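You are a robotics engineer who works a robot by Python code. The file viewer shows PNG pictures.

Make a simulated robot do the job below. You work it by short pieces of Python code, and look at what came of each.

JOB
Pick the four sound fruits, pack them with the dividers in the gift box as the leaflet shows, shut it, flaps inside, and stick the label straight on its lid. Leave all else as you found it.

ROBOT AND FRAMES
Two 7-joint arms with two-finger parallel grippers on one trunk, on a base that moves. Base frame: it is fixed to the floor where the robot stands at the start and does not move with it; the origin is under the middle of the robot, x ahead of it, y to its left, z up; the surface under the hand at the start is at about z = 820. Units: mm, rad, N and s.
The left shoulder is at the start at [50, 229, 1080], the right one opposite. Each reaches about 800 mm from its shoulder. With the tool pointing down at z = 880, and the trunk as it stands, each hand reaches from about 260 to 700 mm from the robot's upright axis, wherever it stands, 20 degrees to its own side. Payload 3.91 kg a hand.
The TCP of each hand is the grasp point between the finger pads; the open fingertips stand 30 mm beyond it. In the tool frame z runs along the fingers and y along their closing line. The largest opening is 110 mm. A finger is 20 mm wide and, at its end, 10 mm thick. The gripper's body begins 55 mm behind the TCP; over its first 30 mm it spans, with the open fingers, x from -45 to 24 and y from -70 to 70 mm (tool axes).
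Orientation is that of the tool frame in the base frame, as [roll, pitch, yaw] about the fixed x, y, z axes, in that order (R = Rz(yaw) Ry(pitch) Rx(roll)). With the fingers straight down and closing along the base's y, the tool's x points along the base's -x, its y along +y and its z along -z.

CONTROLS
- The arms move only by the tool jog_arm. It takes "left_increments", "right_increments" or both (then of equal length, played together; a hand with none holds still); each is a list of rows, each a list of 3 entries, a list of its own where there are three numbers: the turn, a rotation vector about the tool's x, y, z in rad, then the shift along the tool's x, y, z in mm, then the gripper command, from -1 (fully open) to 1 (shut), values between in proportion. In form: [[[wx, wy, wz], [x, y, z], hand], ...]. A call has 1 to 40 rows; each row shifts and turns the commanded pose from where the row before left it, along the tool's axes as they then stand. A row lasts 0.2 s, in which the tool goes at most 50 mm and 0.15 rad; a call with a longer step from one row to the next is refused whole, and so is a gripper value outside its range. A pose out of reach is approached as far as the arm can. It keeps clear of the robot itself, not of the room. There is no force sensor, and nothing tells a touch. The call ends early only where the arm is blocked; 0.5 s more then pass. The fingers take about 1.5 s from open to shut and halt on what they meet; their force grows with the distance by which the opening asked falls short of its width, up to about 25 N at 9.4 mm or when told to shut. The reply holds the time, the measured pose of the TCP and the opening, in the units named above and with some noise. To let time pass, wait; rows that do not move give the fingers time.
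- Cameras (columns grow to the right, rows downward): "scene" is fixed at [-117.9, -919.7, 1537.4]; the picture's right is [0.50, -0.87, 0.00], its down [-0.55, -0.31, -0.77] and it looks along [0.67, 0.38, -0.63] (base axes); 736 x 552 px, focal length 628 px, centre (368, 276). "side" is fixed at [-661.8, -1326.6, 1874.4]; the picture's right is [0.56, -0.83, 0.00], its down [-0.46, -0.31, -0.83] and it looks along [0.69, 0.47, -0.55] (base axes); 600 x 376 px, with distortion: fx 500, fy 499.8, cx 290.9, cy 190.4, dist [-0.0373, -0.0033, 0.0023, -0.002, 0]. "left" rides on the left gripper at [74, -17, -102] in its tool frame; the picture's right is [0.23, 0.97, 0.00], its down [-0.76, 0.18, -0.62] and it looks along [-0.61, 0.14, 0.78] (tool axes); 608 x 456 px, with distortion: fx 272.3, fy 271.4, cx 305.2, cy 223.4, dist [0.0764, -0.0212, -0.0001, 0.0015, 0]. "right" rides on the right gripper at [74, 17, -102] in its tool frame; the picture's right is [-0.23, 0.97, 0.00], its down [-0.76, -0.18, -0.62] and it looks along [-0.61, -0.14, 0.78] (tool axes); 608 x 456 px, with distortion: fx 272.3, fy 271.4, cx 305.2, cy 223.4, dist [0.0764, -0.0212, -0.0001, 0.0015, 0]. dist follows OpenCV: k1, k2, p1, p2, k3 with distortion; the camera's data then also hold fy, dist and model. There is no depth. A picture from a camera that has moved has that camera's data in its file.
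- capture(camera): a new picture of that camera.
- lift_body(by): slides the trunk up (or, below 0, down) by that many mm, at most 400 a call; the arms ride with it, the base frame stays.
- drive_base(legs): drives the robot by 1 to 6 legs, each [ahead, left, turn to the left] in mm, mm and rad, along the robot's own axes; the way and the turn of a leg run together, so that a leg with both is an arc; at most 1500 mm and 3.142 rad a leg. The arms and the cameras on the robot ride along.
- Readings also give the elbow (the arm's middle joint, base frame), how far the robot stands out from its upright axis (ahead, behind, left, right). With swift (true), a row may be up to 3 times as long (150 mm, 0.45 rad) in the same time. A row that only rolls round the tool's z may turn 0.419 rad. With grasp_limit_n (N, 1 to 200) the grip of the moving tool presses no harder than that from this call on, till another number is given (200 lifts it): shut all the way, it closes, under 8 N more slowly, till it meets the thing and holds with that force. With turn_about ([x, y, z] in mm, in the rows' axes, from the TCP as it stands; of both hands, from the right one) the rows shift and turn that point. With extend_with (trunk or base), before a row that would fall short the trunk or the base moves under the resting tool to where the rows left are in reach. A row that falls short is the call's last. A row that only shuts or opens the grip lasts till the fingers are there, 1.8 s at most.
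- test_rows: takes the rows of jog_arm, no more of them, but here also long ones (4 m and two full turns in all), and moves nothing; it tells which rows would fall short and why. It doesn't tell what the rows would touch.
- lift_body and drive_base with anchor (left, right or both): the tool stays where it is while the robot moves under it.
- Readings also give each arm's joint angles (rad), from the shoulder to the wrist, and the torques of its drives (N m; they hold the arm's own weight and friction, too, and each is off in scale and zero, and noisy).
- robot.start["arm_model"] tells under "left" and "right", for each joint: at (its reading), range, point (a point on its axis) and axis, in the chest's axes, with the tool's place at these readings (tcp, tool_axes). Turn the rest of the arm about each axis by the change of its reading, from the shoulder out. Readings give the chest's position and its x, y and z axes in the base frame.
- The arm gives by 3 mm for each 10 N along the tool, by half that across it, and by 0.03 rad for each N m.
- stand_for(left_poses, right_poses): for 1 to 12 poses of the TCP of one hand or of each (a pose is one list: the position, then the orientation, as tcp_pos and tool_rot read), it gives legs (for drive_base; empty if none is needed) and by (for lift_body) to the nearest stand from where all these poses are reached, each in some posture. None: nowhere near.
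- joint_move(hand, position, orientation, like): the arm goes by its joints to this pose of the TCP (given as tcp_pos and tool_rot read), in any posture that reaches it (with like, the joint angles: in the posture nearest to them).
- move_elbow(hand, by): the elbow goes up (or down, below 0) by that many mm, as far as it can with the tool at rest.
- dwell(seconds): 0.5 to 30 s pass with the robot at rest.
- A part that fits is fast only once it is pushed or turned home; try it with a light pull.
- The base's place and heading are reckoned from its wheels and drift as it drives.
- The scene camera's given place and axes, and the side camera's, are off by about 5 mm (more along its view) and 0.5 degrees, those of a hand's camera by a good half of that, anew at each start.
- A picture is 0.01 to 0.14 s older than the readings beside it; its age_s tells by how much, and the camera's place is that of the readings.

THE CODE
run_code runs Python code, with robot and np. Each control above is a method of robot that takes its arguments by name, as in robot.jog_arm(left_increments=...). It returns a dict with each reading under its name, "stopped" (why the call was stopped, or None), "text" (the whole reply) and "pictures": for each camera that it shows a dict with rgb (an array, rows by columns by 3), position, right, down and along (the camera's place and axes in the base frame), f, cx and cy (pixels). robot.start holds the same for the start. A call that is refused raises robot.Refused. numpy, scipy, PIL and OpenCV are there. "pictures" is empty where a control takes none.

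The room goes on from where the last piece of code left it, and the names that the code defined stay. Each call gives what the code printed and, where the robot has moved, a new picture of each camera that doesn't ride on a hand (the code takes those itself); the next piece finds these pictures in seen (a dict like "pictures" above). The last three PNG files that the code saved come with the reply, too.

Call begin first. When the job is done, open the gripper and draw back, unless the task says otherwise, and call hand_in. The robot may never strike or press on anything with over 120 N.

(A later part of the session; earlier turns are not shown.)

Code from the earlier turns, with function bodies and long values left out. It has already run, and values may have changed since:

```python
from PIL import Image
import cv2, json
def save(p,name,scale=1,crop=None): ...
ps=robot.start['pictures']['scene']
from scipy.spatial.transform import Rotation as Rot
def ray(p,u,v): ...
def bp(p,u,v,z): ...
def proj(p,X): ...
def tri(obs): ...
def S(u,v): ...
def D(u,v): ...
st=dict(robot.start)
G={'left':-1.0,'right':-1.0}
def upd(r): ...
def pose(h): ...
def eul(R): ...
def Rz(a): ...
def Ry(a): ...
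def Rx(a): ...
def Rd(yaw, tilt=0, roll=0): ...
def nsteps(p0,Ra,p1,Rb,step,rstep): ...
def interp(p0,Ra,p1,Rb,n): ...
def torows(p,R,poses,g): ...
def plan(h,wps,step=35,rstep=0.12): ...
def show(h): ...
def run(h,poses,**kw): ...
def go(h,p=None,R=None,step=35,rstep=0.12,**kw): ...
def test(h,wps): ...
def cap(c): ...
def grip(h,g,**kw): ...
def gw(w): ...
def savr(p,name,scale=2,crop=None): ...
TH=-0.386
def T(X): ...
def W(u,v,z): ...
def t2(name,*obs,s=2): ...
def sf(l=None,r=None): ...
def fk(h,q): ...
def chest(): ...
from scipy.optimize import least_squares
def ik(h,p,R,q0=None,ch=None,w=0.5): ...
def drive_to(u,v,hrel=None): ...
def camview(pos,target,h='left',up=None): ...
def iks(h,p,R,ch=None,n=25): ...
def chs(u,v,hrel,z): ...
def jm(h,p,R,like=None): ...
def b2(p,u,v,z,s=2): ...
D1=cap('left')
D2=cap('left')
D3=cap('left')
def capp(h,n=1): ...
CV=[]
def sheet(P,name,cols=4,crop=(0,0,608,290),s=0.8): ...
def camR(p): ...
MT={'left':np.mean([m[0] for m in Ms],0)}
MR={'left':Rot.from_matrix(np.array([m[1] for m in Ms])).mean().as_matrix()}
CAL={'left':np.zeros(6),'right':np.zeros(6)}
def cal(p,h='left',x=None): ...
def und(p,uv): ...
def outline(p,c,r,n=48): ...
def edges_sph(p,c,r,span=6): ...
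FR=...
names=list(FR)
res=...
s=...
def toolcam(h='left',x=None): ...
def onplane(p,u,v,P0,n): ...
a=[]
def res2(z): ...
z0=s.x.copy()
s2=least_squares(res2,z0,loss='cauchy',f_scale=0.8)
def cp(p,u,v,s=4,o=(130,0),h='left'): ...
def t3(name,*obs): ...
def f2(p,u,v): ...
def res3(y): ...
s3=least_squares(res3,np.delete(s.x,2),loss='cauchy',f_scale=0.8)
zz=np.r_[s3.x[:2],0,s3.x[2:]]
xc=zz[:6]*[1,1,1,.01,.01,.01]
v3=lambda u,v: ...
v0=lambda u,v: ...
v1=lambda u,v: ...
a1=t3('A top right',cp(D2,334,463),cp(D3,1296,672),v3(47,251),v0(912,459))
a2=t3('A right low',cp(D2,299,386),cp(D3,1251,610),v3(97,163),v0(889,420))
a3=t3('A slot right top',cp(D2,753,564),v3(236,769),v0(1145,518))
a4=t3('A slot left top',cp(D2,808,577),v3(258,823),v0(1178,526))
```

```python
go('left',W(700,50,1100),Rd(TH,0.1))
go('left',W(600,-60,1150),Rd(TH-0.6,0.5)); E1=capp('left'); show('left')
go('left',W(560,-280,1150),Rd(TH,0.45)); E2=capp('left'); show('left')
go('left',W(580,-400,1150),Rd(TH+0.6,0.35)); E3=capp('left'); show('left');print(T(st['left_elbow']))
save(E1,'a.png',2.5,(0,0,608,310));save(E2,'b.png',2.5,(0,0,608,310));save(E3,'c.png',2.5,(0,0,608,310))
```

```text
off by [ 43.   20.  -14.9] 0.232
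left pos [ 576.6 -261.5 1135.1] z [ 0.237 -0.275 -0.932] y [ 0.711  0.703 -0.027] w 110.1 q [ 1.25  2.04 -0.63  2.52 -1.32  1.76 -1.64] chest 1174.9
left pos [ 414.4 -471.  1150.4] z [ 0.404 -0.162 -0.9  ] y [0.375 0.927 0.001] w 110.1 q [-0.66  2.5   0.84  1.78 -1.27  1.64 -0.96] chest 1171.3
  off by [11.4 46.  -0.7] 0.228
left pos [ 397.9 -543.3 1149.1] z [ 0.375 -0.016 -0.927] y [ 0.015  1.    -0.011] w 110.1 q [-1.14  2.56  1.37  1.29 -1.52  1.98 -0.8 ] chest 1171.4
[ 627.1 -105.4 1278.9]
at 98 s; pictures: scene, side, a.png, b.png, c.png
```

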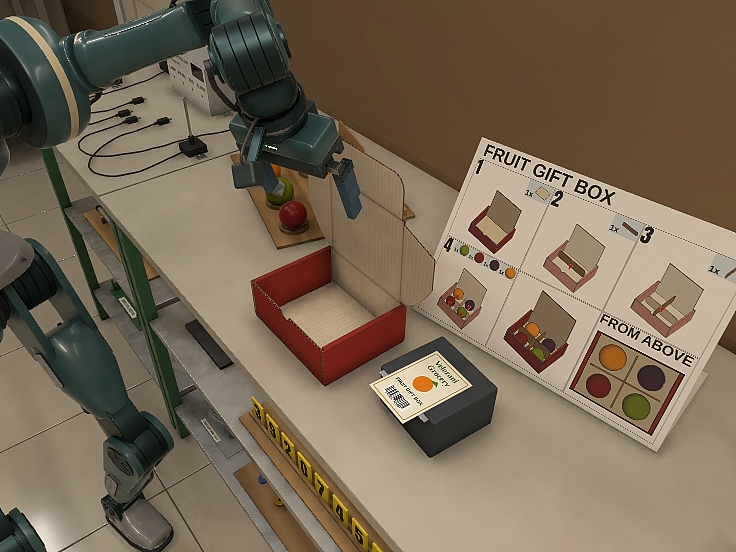

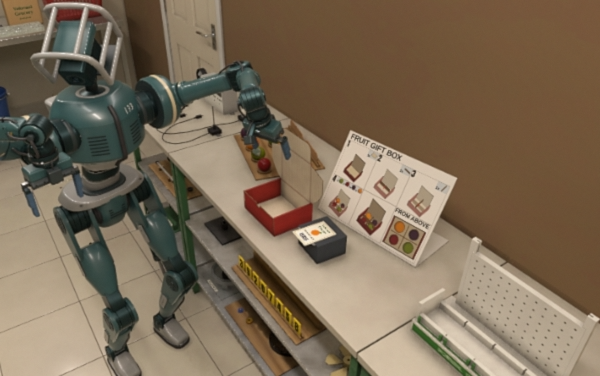

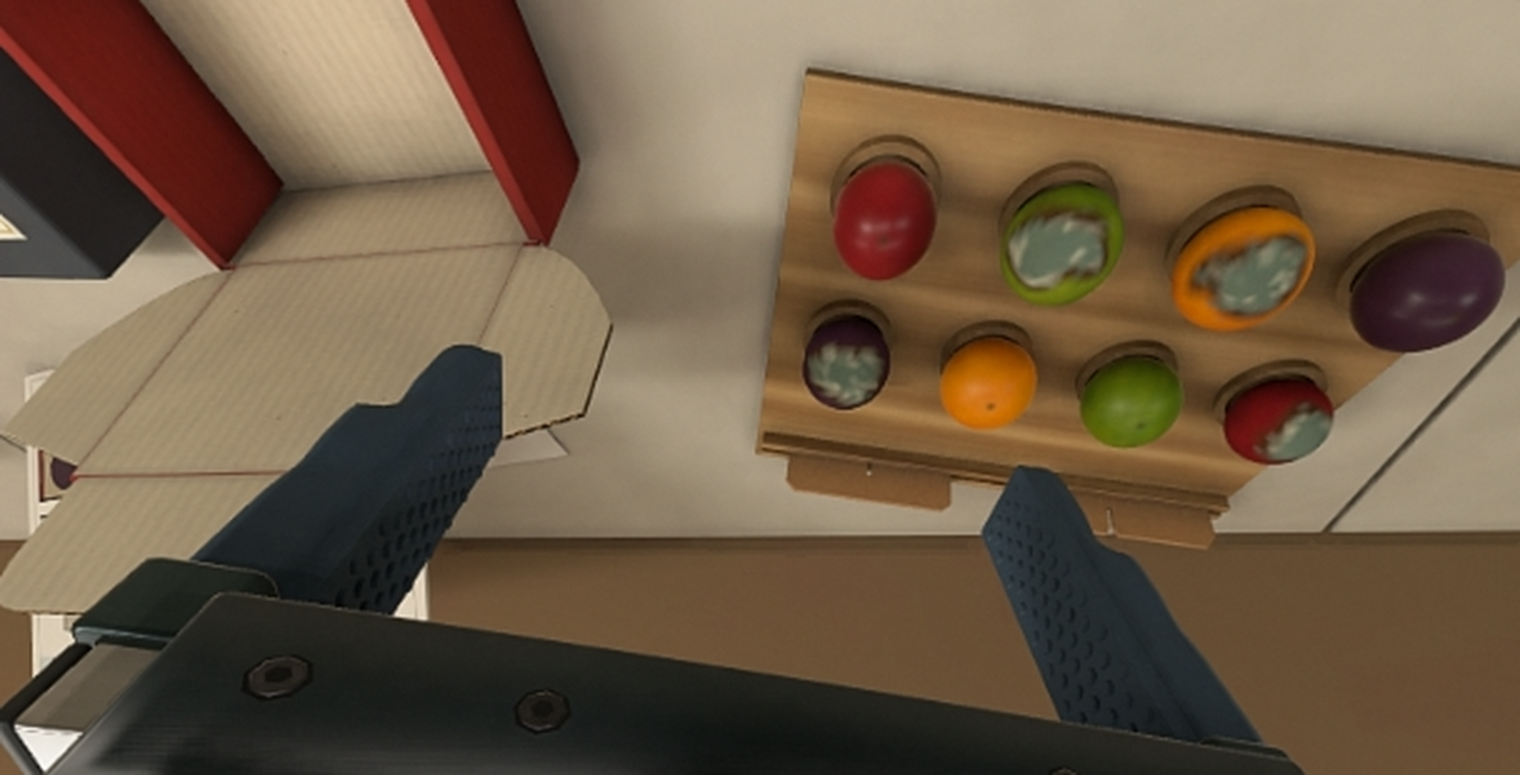

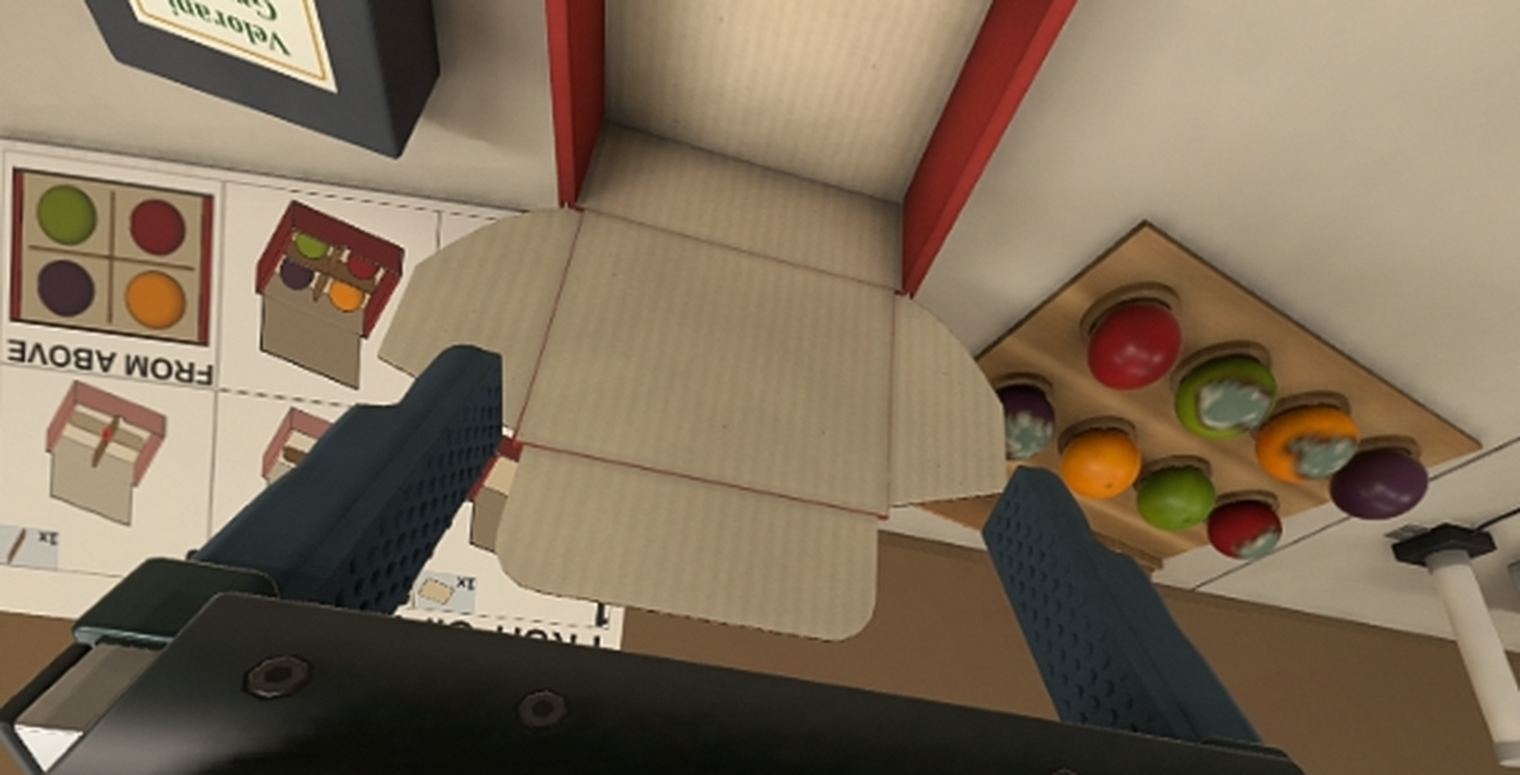

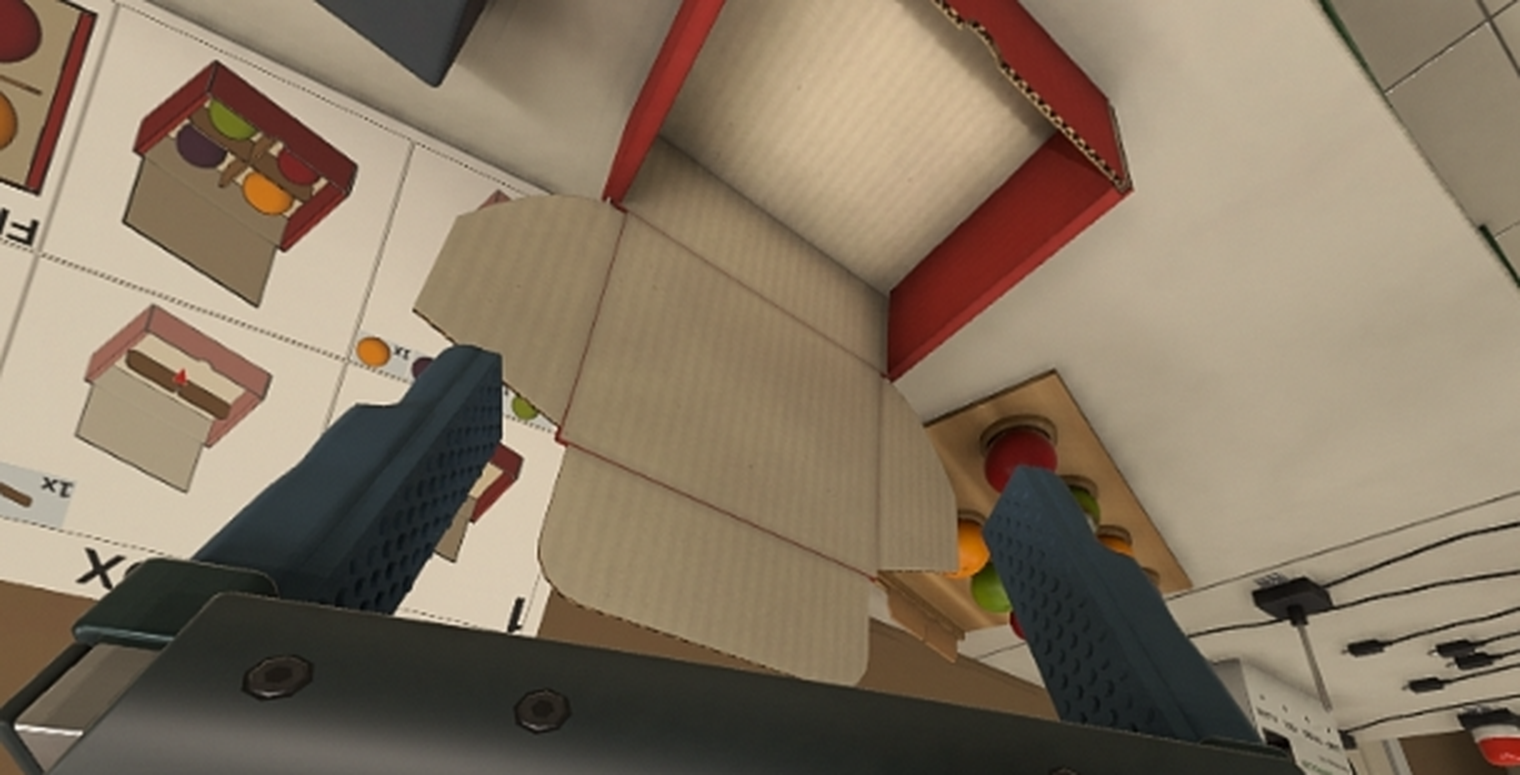

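```python
e1=lambda u,v: cp(E1,u,v,2.5,(0,0)); e2=lambda u,v: cp(E2,u,v,2.5,(0,0)); e3=lambda u,v: cp(E3,u,v,2.5,(0,0))
t3('hinge R (crease)',e1(233,268),e2(582,209),e3(626,211))
t3('hinge L (crease)',e1(524,244),e2(896,292),e3(883,376))
t3('rim back L outer',e1(549,243),e2(913,296),e3(895,380))
t3('floor back R',e1(283,189),e2(606,121),e3(659,134))
t3('floor back L',e2(903,203),e3(889,290))
t3('lid top R',e1(73,478),e2(517,441),e3(559,438))
t3('lid top L',e2(886,517),e3(877,579))
t3('flap R tip top',e2(379,356),e3(414,310),e1(2,436))
t3('flap R tip low',e2(415,267),e3(458,215),e1(72,351))
t3('flap L tip top',e1(585,413),e2(1004,491),e3(957,571))
t3('flap L tip low',e1(611,325),e2(1001,401),e3(953,490))
t3('tuck R top',e2(533,589),e3(565,597),e1(22,610))
t3('tuck L top',e2(838,640),e3(835,682))
t3('tray FR',e1(808,70),e2(1146,221),e3(1056,370))
print(T(bp(cal(E3),1131/2.5,189/2.5,900)))
for u,v in [(1318,0),(1385,95),(1515,290)]: print(T(bp(cal(E3),u/2.5,v/2.5,820)))
```

```text
hinge R (crease) T [ 715.6 -370.1  897.9] [0.3, 1.0, 1.3]
hinge L (crease) T [ 717.5 -194.3  898.3] [0.8, 1.4, 1.8]
rim back L outer T [ 720.1 -182.8  894.3] [0.3, 1.1, 0.9]
floor back R T [ 710.1 -367.4  833.8] [1.2, 2.7, 2.4]
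floor back L T [ 714.6 -193.8  825.6] [0.8, 0.8]
lid top R T [ 716.8 -368.8 1044.5] [0.4, 0.8, 1.1]
lid top L T [ 715.4 -197.6 1047.1] [0.9, 0.9]
flap R tip top T [ 716.4 -432.8 1016.7] [1.3, 1.3, 0.1]
flap R tip low T [ 715.8 -433.6  960.5] [1.0, 1.0, 1.6]
flap L tip top T [ 720.8 -132.3 1014.6] [0.6, 1.1, 1.2]
flap L tip low T [ 720.  -133.2  958.4] [1.5, 1.3, 0.3]
tuck R top T [ 720.9 -347.9 1109.4] [1.4, 1.5, 1.1]
tuck L top T [ 724.3 -215.2 1107.5] [0.6, 0.6]
tray FR T [692.8 -49.6 823.4] [0.3, 1.1, 1.1]
[ 565.3 -184.4  900. ]
[ 493.2 -144.4  820. ]
[493.5 -77.  820. ]
[497.9 106.4 820. ]
at 98 s; pictures: none, as the robot has not moved
```

```python
upd(robot.lift_body(by=55))
go('left',W(520,-270,1250),Rd(TH,0))
q,e,pts=ik('left',W(520,-270,1250),Rd(TH,0),[2.0,1.0,-1.8,1.8,-1.3,1.5,-1.3]); print(q,e,T(pts[3]))
jm('left',W(520,-270,1250),Rd(TH,0),q)
def profile(name,plane):
    p=cap('scene'); t,R=pose('left'); im=Image.fromarray(p['rgb']); uv=proj(p,t)
    # rectify onto a tool plane
    a=np.arange(-130,130,0.25); b=np.arange(-300,50,0.25); A,B=np.meshgrid(a,b)
    X=t+A.reshape(-1,1)*R[:,plane]+B.reshape(-1,1)*R[:,2]
    uv=proj(p,X).reshape(A.shape+(2,)).astype(np.float32)
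    o=cv2.remap(p['rgb'],uv[...,0],uv[...,1],cv2.INTER_CUBIC)
    for k in range(-120,130,20): 
        cv2.line(o,((k+130)*4,0),((k+130)*4,1399),(255,255,0),1); cv2.putText(o,str(k),((k+130)*4+2,1390),0,0.6,(255,0,0),2)
    for k in range(-280,50,40): 
        cv2.line(o,(0,(k+300)*4),(1039,(k+300)*4),(255,255,0),1); cv2.putText(o,str(k),(2,(k+300)*4),0,0.6,(255,0,0),2)
    Image.fromarray(o).save(name)
p_=W(540,-330,1020); d=p_-ps['position']; az=np.arctan2(d[1],d[0]); print(az-TH)
grip('left',gw(20))
go('left',p_,Rd(az,-0.45)); show('left'); profile('a.png',1)
R_=Rz(az)@Ry(0.45)@Rz(-az)@Rd(az-np.pi/2); go('left',p_+[0,0,30],Rd(az-0.8)); go('left',p_,R_); show('left'); profile('b.png',0)
```

```text
off by [ 2.7  1.3 -0.1] 0.003
[ 2.225  0.835 -1.773  1.658 -1.109  1.82  -0.955] 0.0008110456691006262 [ 672.2  -24.2 1357.4]
left pos [ 379.7 -444.6 1249.9] z [ 0.003  0.002 -1.   ] y [0.375 0.927 0.003] w 110.1 q [ 2.17  0.84 -1.7   1.66 -1.14  1.86 -0.94] chest 1223.6
1.0796281980981615
left pos [ 374.9 -508.6 1019.6] z [-0.337 -0.278 -0.9  ] y [-0.64   0.768  0.002] w 20.1 q [ 1.74  1.08 -1.9   1.87 -1.58  0.93  0.07] chest 1227.0
left pos [ 378.3 -510.7 1020.7] z [-0.337 -0.283 -0.898] y [ 0.684  0.581 -0.44 ] w 20.1 q [ 1.72  1.09 -1.87  1.87 -1.58  0.94 -1.5 ] chest 1226.2
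at 115 s; pictures: scene, side, a.png, b.png
```

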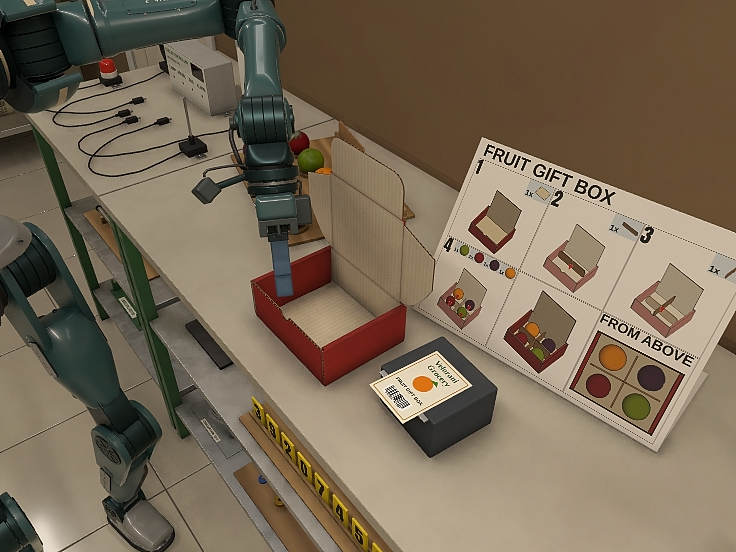

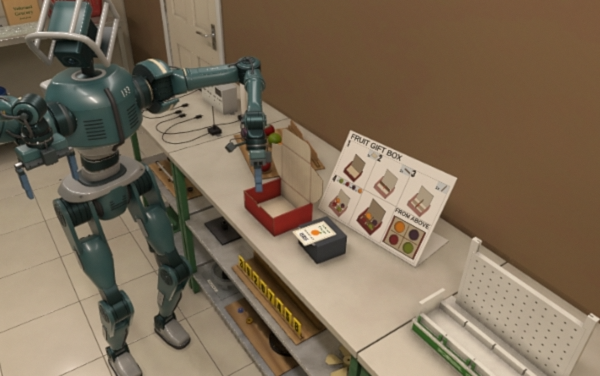

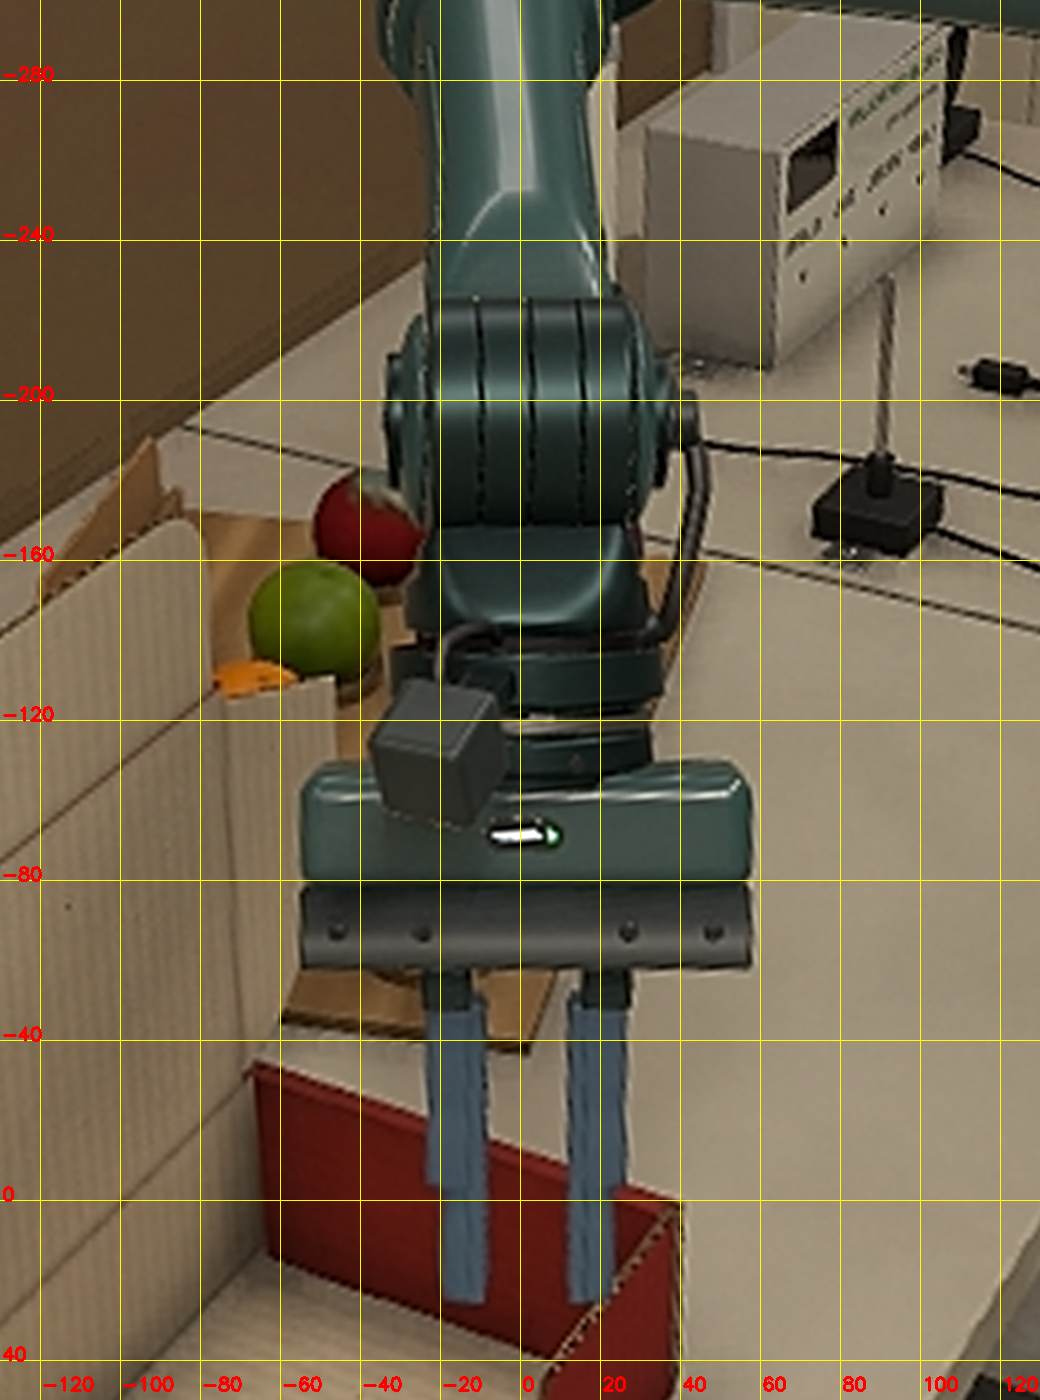

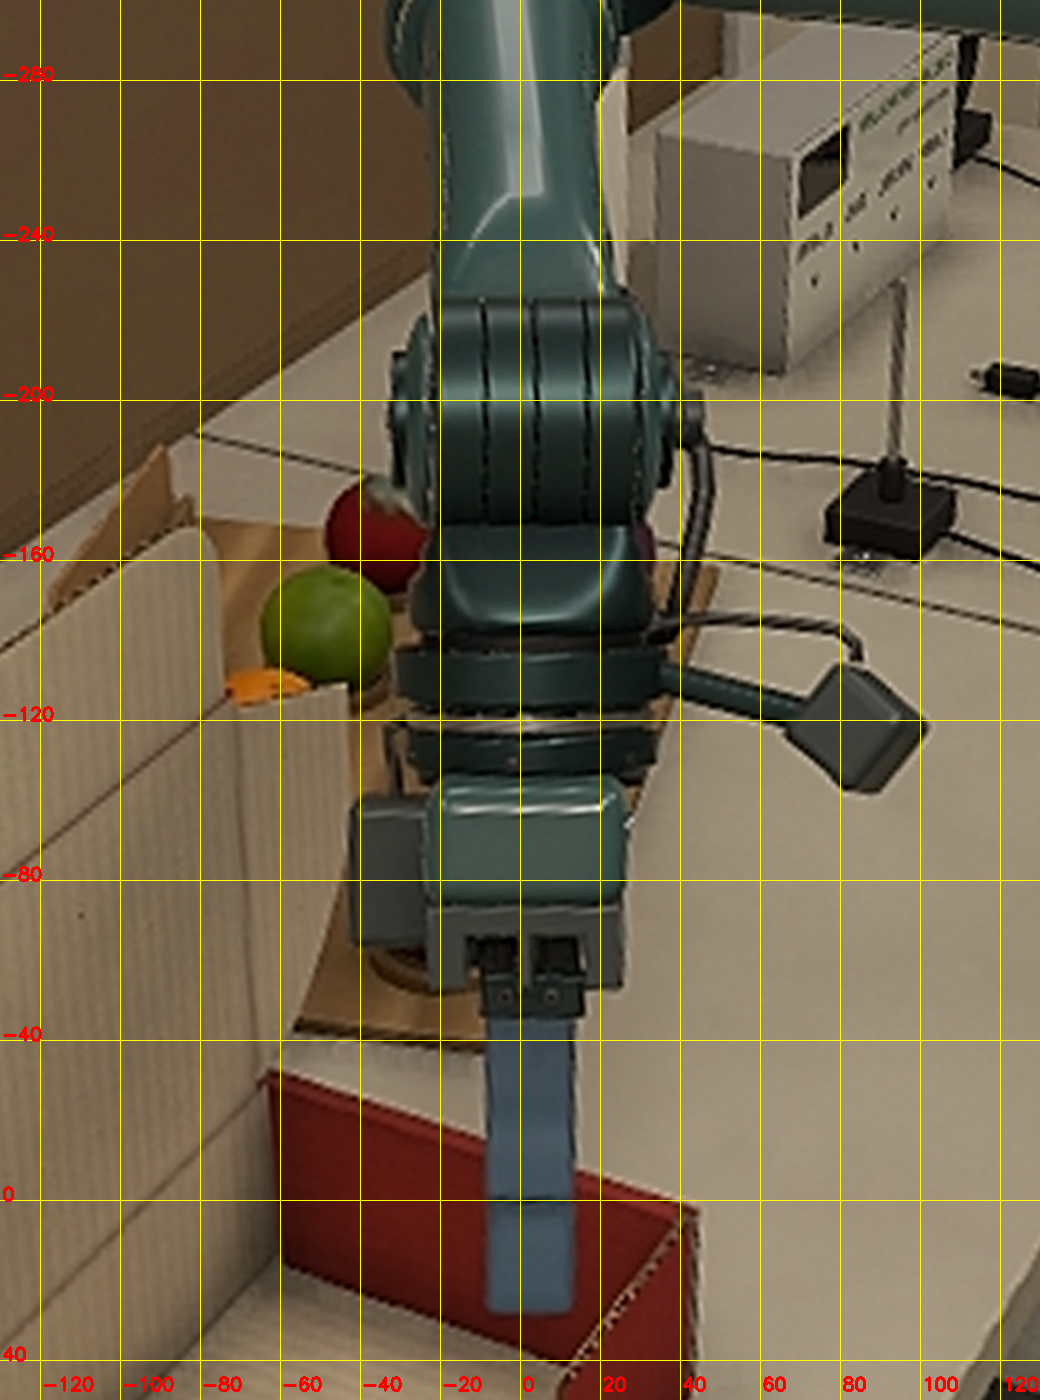

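```python
go('left',W(580,-260,1130),Rd(TH+0.8,0))
run('left',plan('left',[(W(720,-60,1170),Rd(TH+1.0,0)),(W(850,60,1100),Rd(TH+1.28,0.1))])); show('left')
upd(robot.lift_body(by=-100)); show('left')
RA=0.287; rdir=W(np.sin(RA),np.cos(RA),0); rn=W(np.cos(RA),-np.sin(RA),0)
Aslot=W(1029.8,152.9,877)
RgA=Rd(TH-RA+np.pi/2,0.3)
tipA=Aslot-22*rdir+[0,0,-24]
pA=tipA-30*RgA[:,2]
G['left']=gw(30)
print(test('left',[(pA+[0,0,45],RgA),(pA,RgA)]))
go('left',pA+[0,0,80],RgA); go('left',pA+[0,0,45],RgA); show('left')
H1=capp('left')
def ov(p,pts,name,h='left',scale=3,crop=(100,0,520,300),lines=()):
    q=cal(p,h) if h else p
    im=cv2.resize(p['rgb'][crop[1]:crop[3],crop[0]:crop[2]],None,fx=scale,fy=scale,interpolation=cv2.INTER_CUBIC)
    f=lambda X: tuple(int(round(a)) for a in (proj(q,X)+.5-crop[:2])*scale-.5)
    for X in pts: cv2.drawMarker(im,f(X),(0,255,255),cv2.MARKER_CROSS,10,1)
    for a,b in lines:
        for t in np.linspace(0,1,21): cv2.circle(im,f(a+(b-a)*t),1,(0,255,255),-1)
    Image.fromarray(im).save(name)
ov(H1,[Aslot,a1,a2,a3,a4],'a.png',lines=[(Aslot-73*rdir,Aslot+73*rdir)])
```

```text
off by [-1.8  2.4  0.3] 0.008
left pos [ 809.6 -264.7 1098.2] z [ 0.06   0.077 -0.995] y [-0.778  0.628  0.002] w 20.1 q [ 1.27  2.07 -1.24  1.7  -1.5   1.67 -0.86] chest 1227.6
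left pos [ 809.9 -267.2  999.5] z [ 0.06   0.077 -0.995] y [-0.778  0.628  0.002] w 20.1 q [ 1.26  2.06 -1.23  1.7  -1.49  1.68 -0.86] chest 1125.4
every row is in reach
left pos [ 993.  -269.   926.9] z [ 0.187  0.23  -0.955] y [-0.782  0.623 -0.003] w 30.2 q [ 1.02  1.66 -1.21  0.74 -1.7   1.52 -1.41] chest 1122.0
at 127 s; pictures: scene, side, a.png
```

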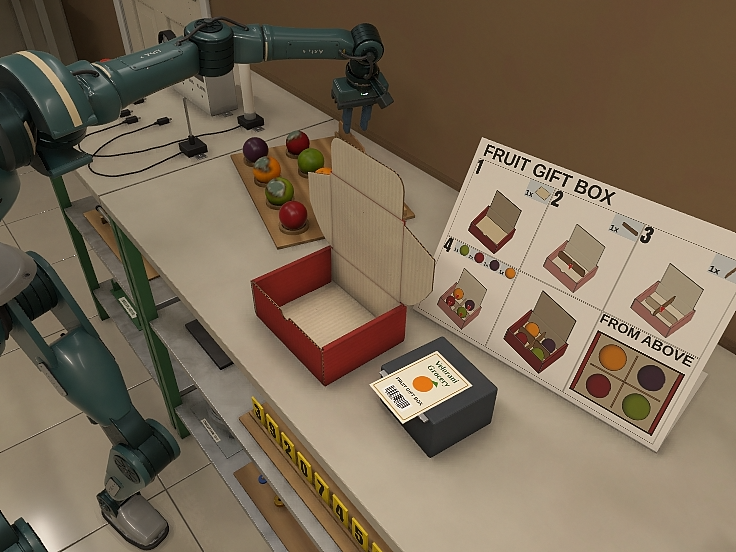

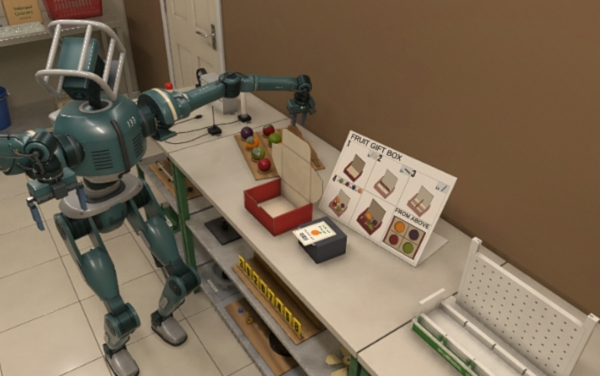

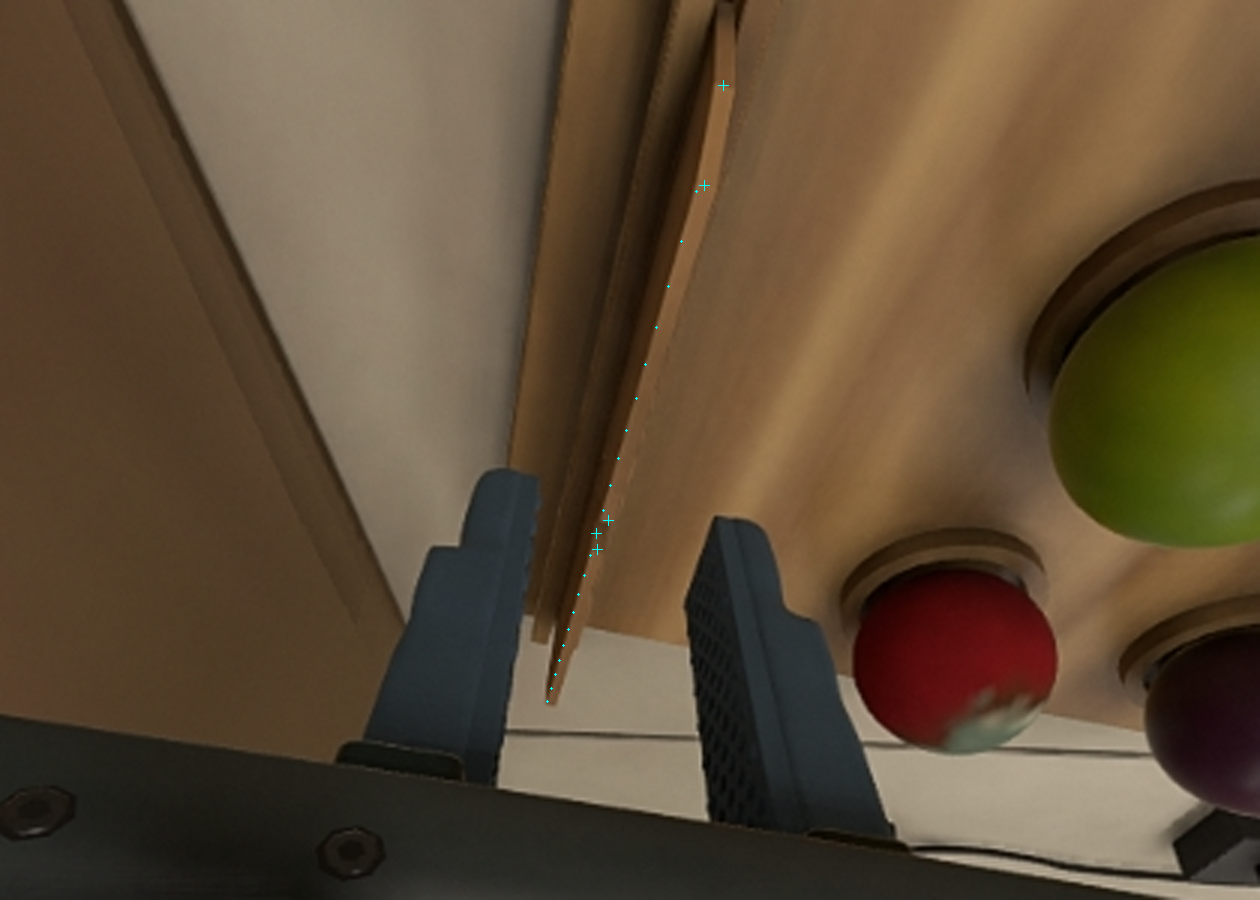

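```python
def tcpc(h,p=None):
    p=cap(h) if p is None else p
    Rt=Rot.from_matrix(camR(p)@MR[h].T).as_matrix(); return np.array(p['position'])-Rt@MT[h],Rt
def fine(h,p=None,R=None,step=10,rstep=0.06,tol=0.6,it=2,**kw):
    p0,Ra=tcpc(h); p=p0 if p is None else np.array(p,float); R=Ra if R is None else R
    for k in range(it+1):
        er=np.linalg.norm(Rot.from_matrix(Ra.T@R).as_rotvec())
        if k>0 and np.linalg.norm(p-p0)<tol and er<0.004: break
        if k==it+1: break
        rows=torows(p0,Ra,interp(p0,Ra,p,R,nsteps(p0,Ra,p,R,step,rstep)),G[h])+[[[0,0,0],[0,0,0],G[h]]]
        for i in range(0,len(rows),40):
            r=upd(robot.jog_arm(**{h+'_increments':rows[i:i+40]},**kw))
        p0,Ra=tcpc(h)
        if r.get('stopped') or np.linalg.norm(p-p0)>6: break
    print('fine err T',T(p0-p),Rot.from_matrix(R.T@Ra).as_rotvec().round(3),'k',k)
    return p0,Ra
def rel(h,d,step=5,**kw):
    # shift the commanded pose by d (base axes), no correction
    p0,Ra=tcpc(h); d=np.array(d,float); n=max(1,int(np.ceil(np.linalg.norm(d)/step)))
    rows=[[[0,0,0],(Ra.T@d/n).tolist(),G[h]]]*n+[[[0,0,0],[0,0,0],G[h]]]
    for i in range(0,len(rows),40): r=upd(robot.jog_arm(**{h+'_increments':rows[i:i+40]},**kw))
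    p1,Rb=tcpc(h); print('moved T',T(p1-p0),'now',T(p1),'rot',Rot.from_matrix(Ra.T@Rb).as_rotvec().round(3)); return p1,Rb
pA=pA-1.3*rn; Aslot=Aslot-1.3*rn
fine('left',pA,RgA); show('left')
H2=capp('left'); t,R=tcpc('left',H2)
ov(H2,[t+30*R[:,2]+10*R[:,0],t+30*R[:,2]-10*R[:,0]],'a.png',lines=[(Aslot-73*rdir,Aslot+73*rdir)])
```

```text
fine err T [-1.2 -0.4  1.4] [ 0.001 -0.002  0.   ] k 2
left pos [ 991.2 -270.4  883.9] z [ 0.187  0.234 -0.954] y [-0.782  0.623 -0.001] w 30.2 q [ 0.94  1.63 -1.33  0.71 -1.56  1.39 -1.39] chest 1122.0
at 130 s; pictures: scene, side, a.png
```

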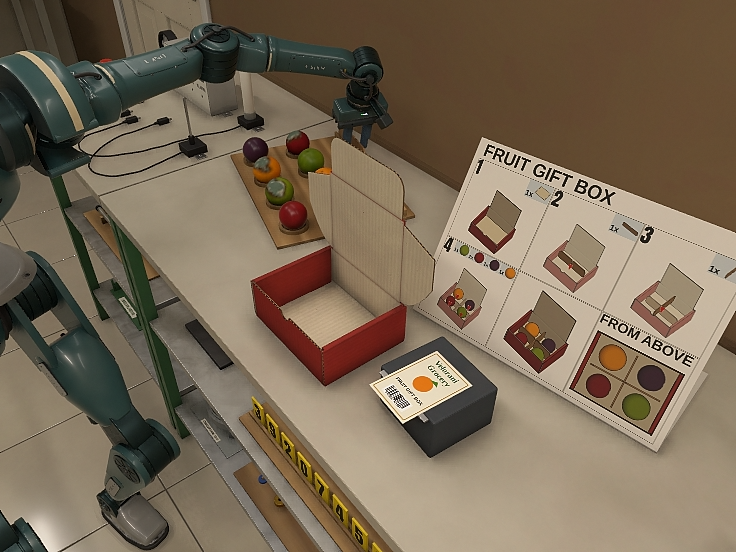

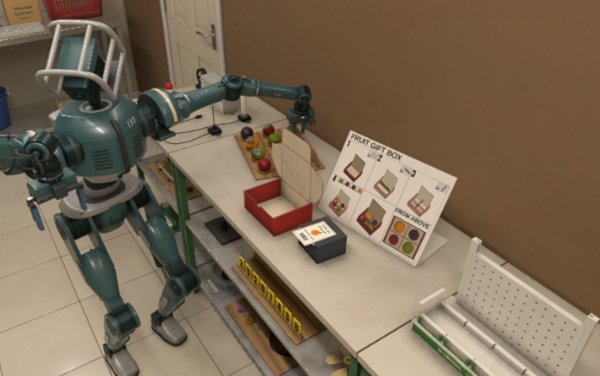

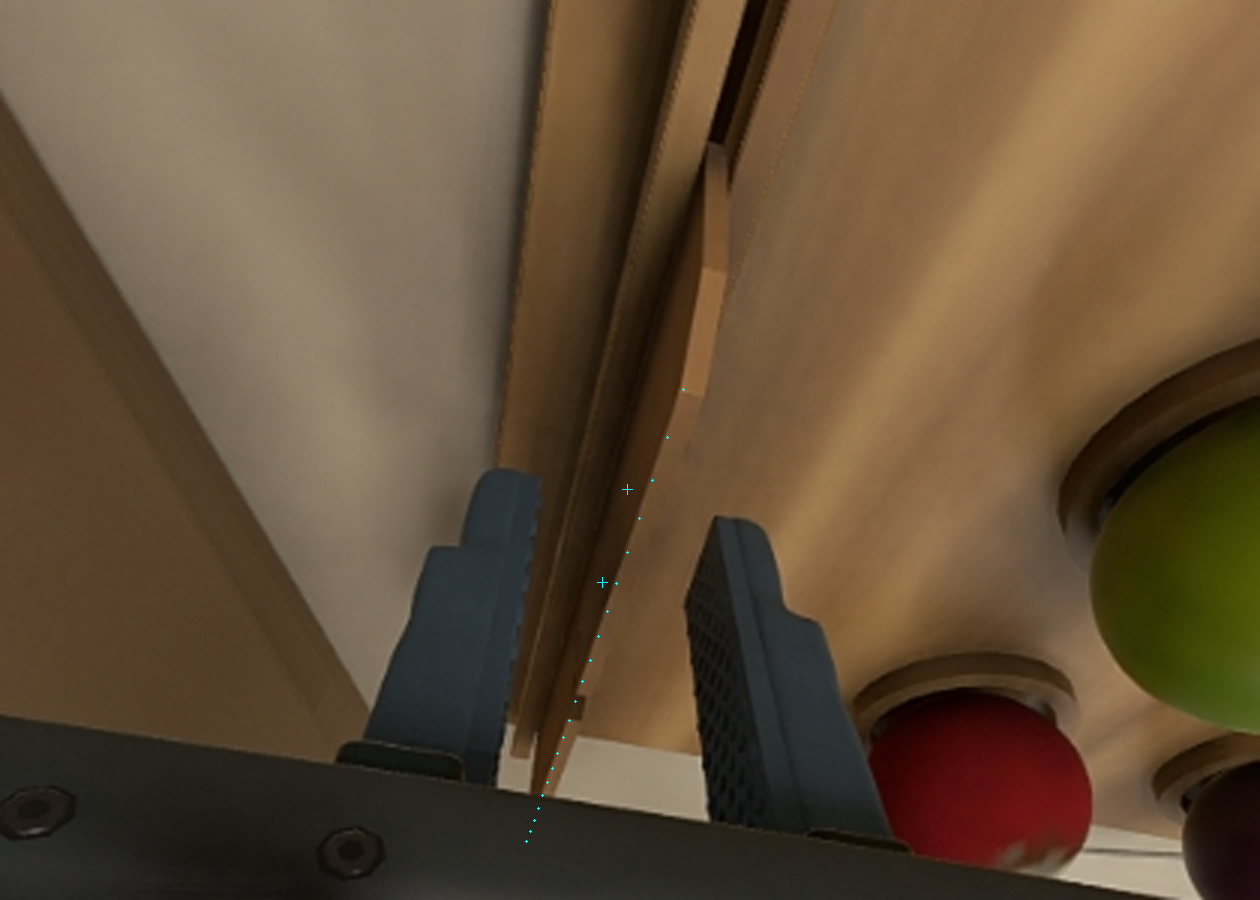

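```python
grip('left',gw(10)); grip('left',1.0); upd(robot.dwell(seconds=0.5)); show('left')
H3=capp('left'); tA,RAg=tcpc('left',H3); print(T(tA))
rel('left',[0,0,20],step=5); rel('left',[0,0,40],step=15)
H4=capp('left'); show('left')
sheet([H3,H4],'a.png',2,(180,0,440,300),3)
```

```text
left pos [ 991.3 -270.4  883.6] z [ 0.187  0.234 -0.954] y [-0.782  0.623 -0.001] w 2.0 q [ 0.94  1.63 -1.33  0.71 -1.56  1.39 -1.39] chest 1122.0
[1018.8  123.3  882.8]
moved T [ 0.6 -0.4 19.1] now [1019.4  123.   902. ] rot [ 0.001  0.    -0.001]
moved T [ 1.4 -0.7 40.8] now [1020.8  122.3  942.8] rot [-0.     0.002  0.002]
left pos [ 990.4 -271.1  942.4] z [ 0.188  0.23  -0.955] y [-0.781  0.624 -0.003] w 2.0 q [ 1.01  1.67 -1.13  0.74 -1.74  1.57 -1.42] chest 1122.0
at 135 s; pictures: scene, side, a.png
```

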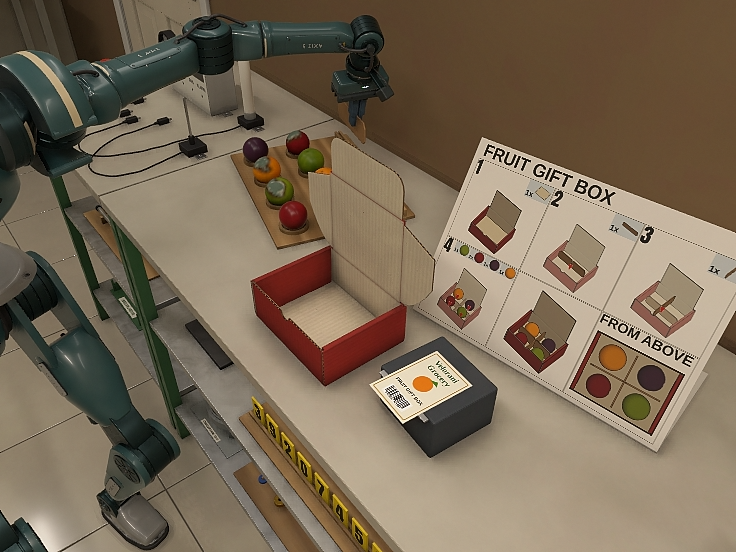

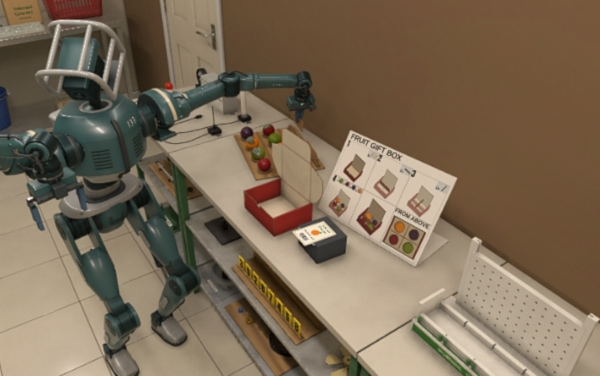

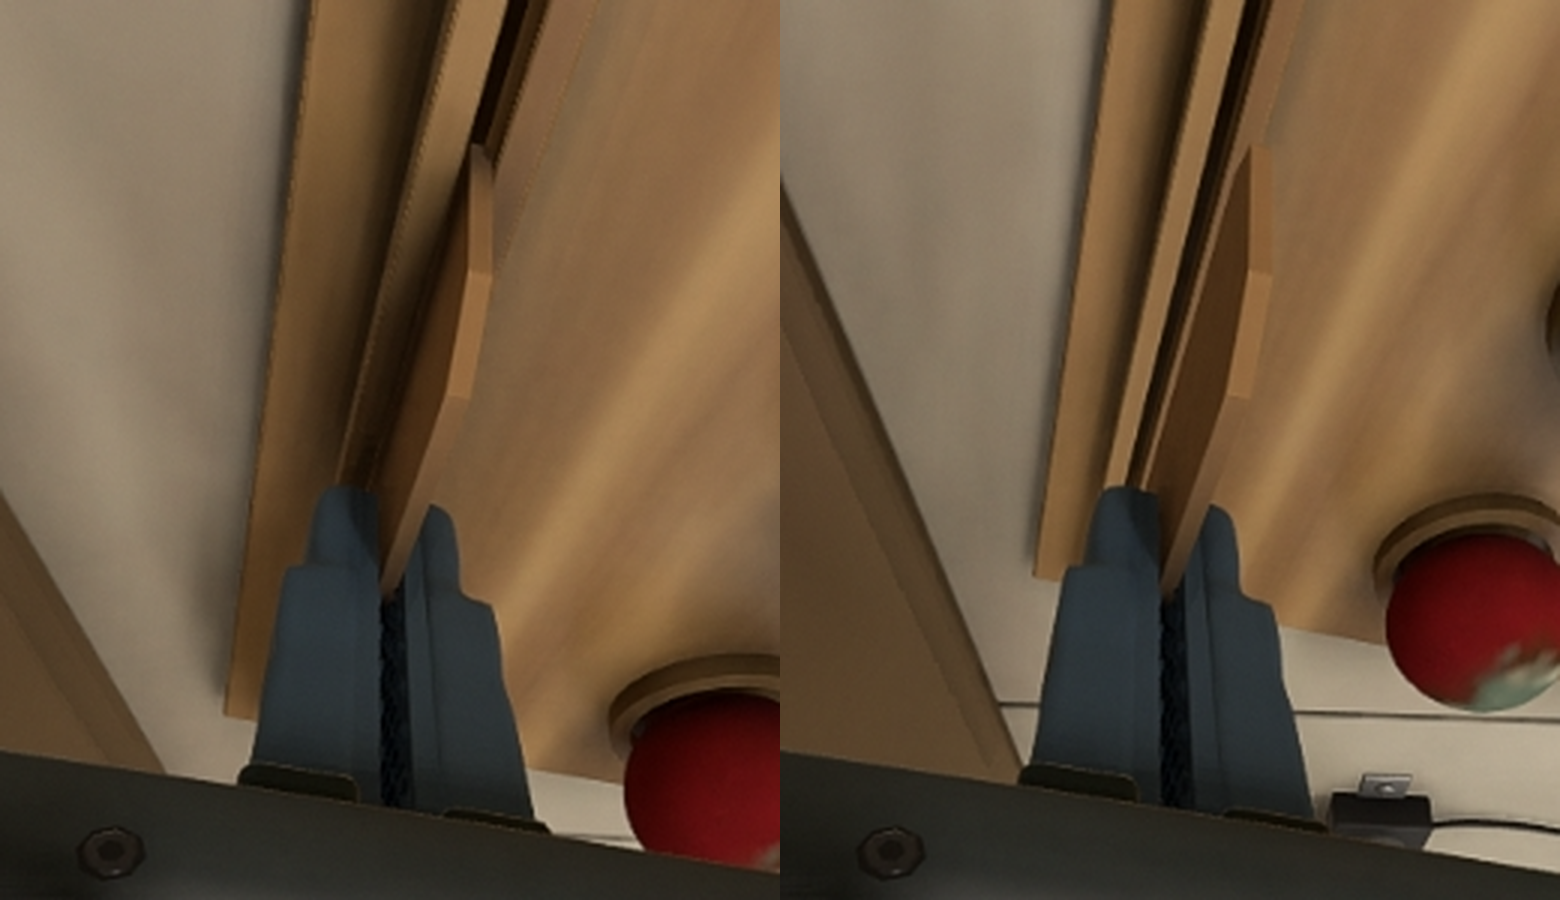

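```python
go('left',W(960,80,1050),RgA)
upd(robot.lift_body(by=100))
RpA=Rd(TH-0.007+np.pi/2,0.3)
wps=[(W(860,0,1200),RgA),(W(635,-300,1200),RpA),(W(638,-313,1020),RpA)]
print(test('left',wps))
run('left',plan('left',wps[:2])); show('left'); print(T(st['left_elbow']))
go('left',*wps[2],step=25); show('left'); print(T(st['left_elbow']))
H5=capp('left'); save(H5,'a.png',2.5,(0,0,608,310))
```

```text
every row is in reach
left pos [ 475.9 -518.1 1200.6] z [ 0.11   0.272 -0.956] y [-0.923  0.384  0.003] w 2.0 q [-0.79  2.56  0.61  1.17 -0.82  1.77  0.  ] chest 1227.1
[ 626.8  -56.8 1401.9]
left pos [ 472.9 -528.6 1020.9] z [ 0.117  0.269 -0.956] y [-0.923  0.385 -0.004] w 2.0 q [-1.09  2.54  0.56  1.26 -0.89  1.39  0.04] chest 1224.9
[ 638.2  -97.2 1329. ]
at 144 s; pictures: scene, side, a.png
```

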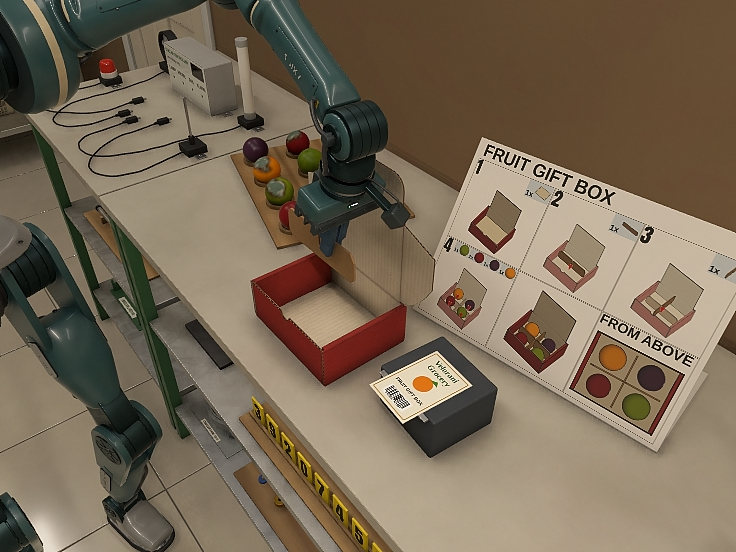

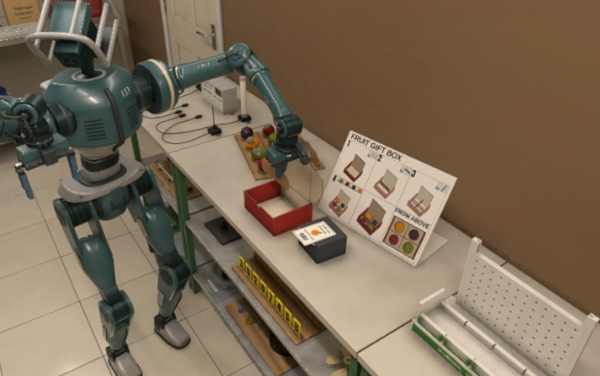

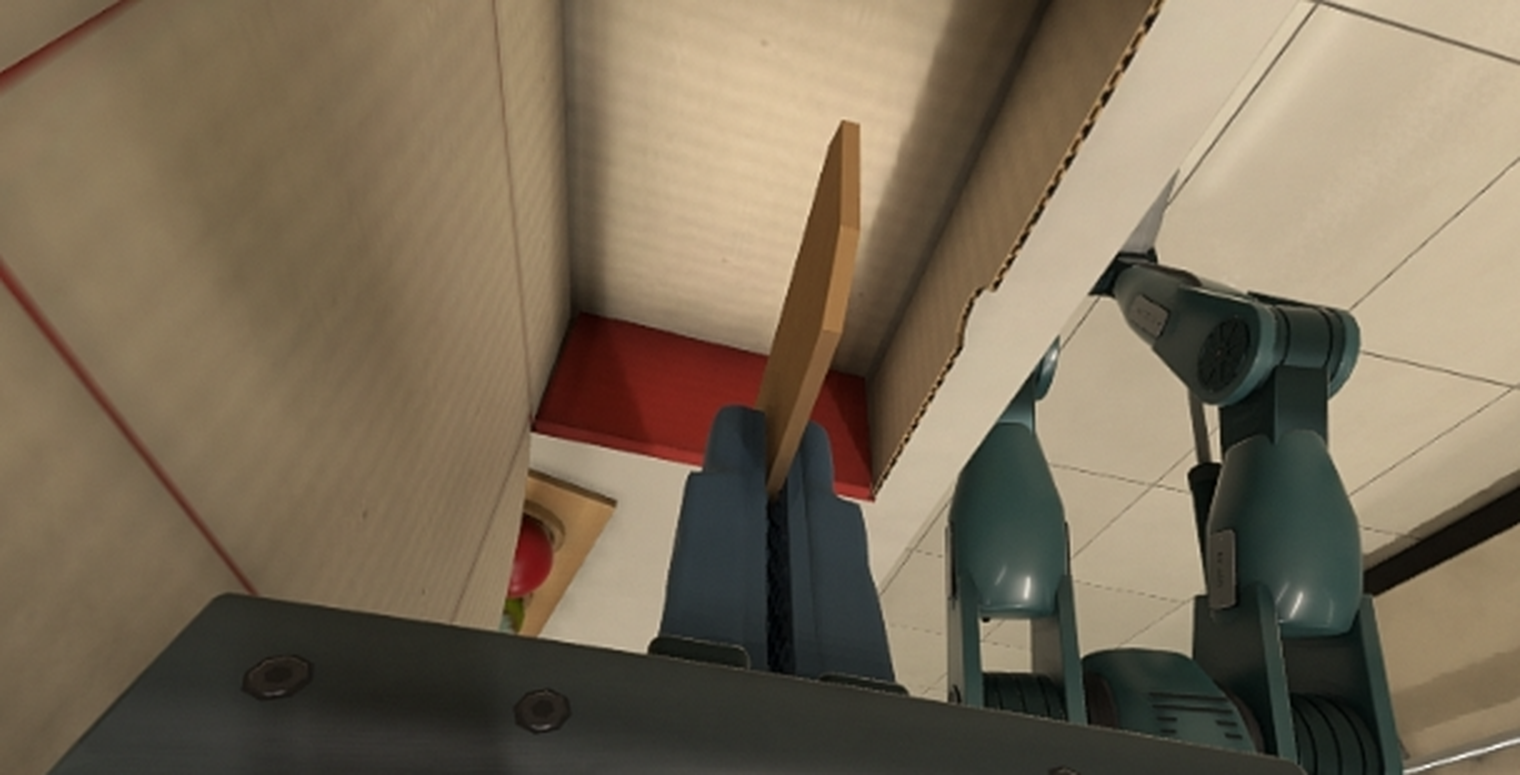

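```python
h5=lambda u,v: cp(H5,u,v,2.5,(0,0))
t3('floor back L',e2(903,203),e3(889,290),h5(580,311))
t3('rim front L outer',e3(1131,189),h5(876,501))
t3('tray FR',e1(808,70),e2(1146,221),e3(1056,370),h5(616,500))
run('left',plan('left',[(W(600,-300,1100),RpA),(W(540,-280,1240),RpA)]))
q,e,pts=ik('left',W(540,-280,1240),RpA,[2.2,0.85,-1.9,1.6,-1.1,1.7,0.5]); print(q,e,T(pts[3]))
jm('left',W(540,-280,1240),RpA,q)
print(test('left',[(W(600,-313,1080),RpA),(W(640,-313,1000),RpA),(W(640,-313,878),RpA)]))
run('left',plan('left',[(W(600,-313,1080),RpA),(W(640,-313,990),RpA)],step=25)); show('left'); print(T(st['left_elbow']))
H6=capp('left'); save(H6,'a.png',2.5,(0,0,608,310))
```

```text
floor back L T [ 715.  -193.5  825. ] [0.8, 0.8, 0.0]
rim front L outer T [ 566.4 -182.1  895.5] [0.3, 0.3]
tray FR T [694.  -49.1 821.4] [0.8, 0.6, 2.0, 1.4]
  off by [ 0.9 -2.5  1.6] 0.009
[ 2.226  0.678 -1.968  1.384 -0.963  1.977  0.443] 0.0010624780398780747 [ 643.   -58.1 1372.5]
Traceback (most recent call last):
  File "code29", line 8, in <module>
    jm('left',W(540,-280,1240),RpA,q)
    ~~^^^^^^^^^^^^^^^^^^^^^^^^^^^^^^^
  File "code12", line 4, in jm
    r=upd(robot.joint_move(hand=h,position=[float(a) for a in p],orientation=eul(R),**kw)); show(h); return r
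          ~~~~~~~~~~~~~~~~^^^^^^^^^^^^^^^^^^^^^^^^^^^^^^^^^^^^^^^^^^^^^^^^^^^^^^^^^^^^^^^
Refused: it found no way there; nothing moved
at 146 s; pictures: scene, side
```

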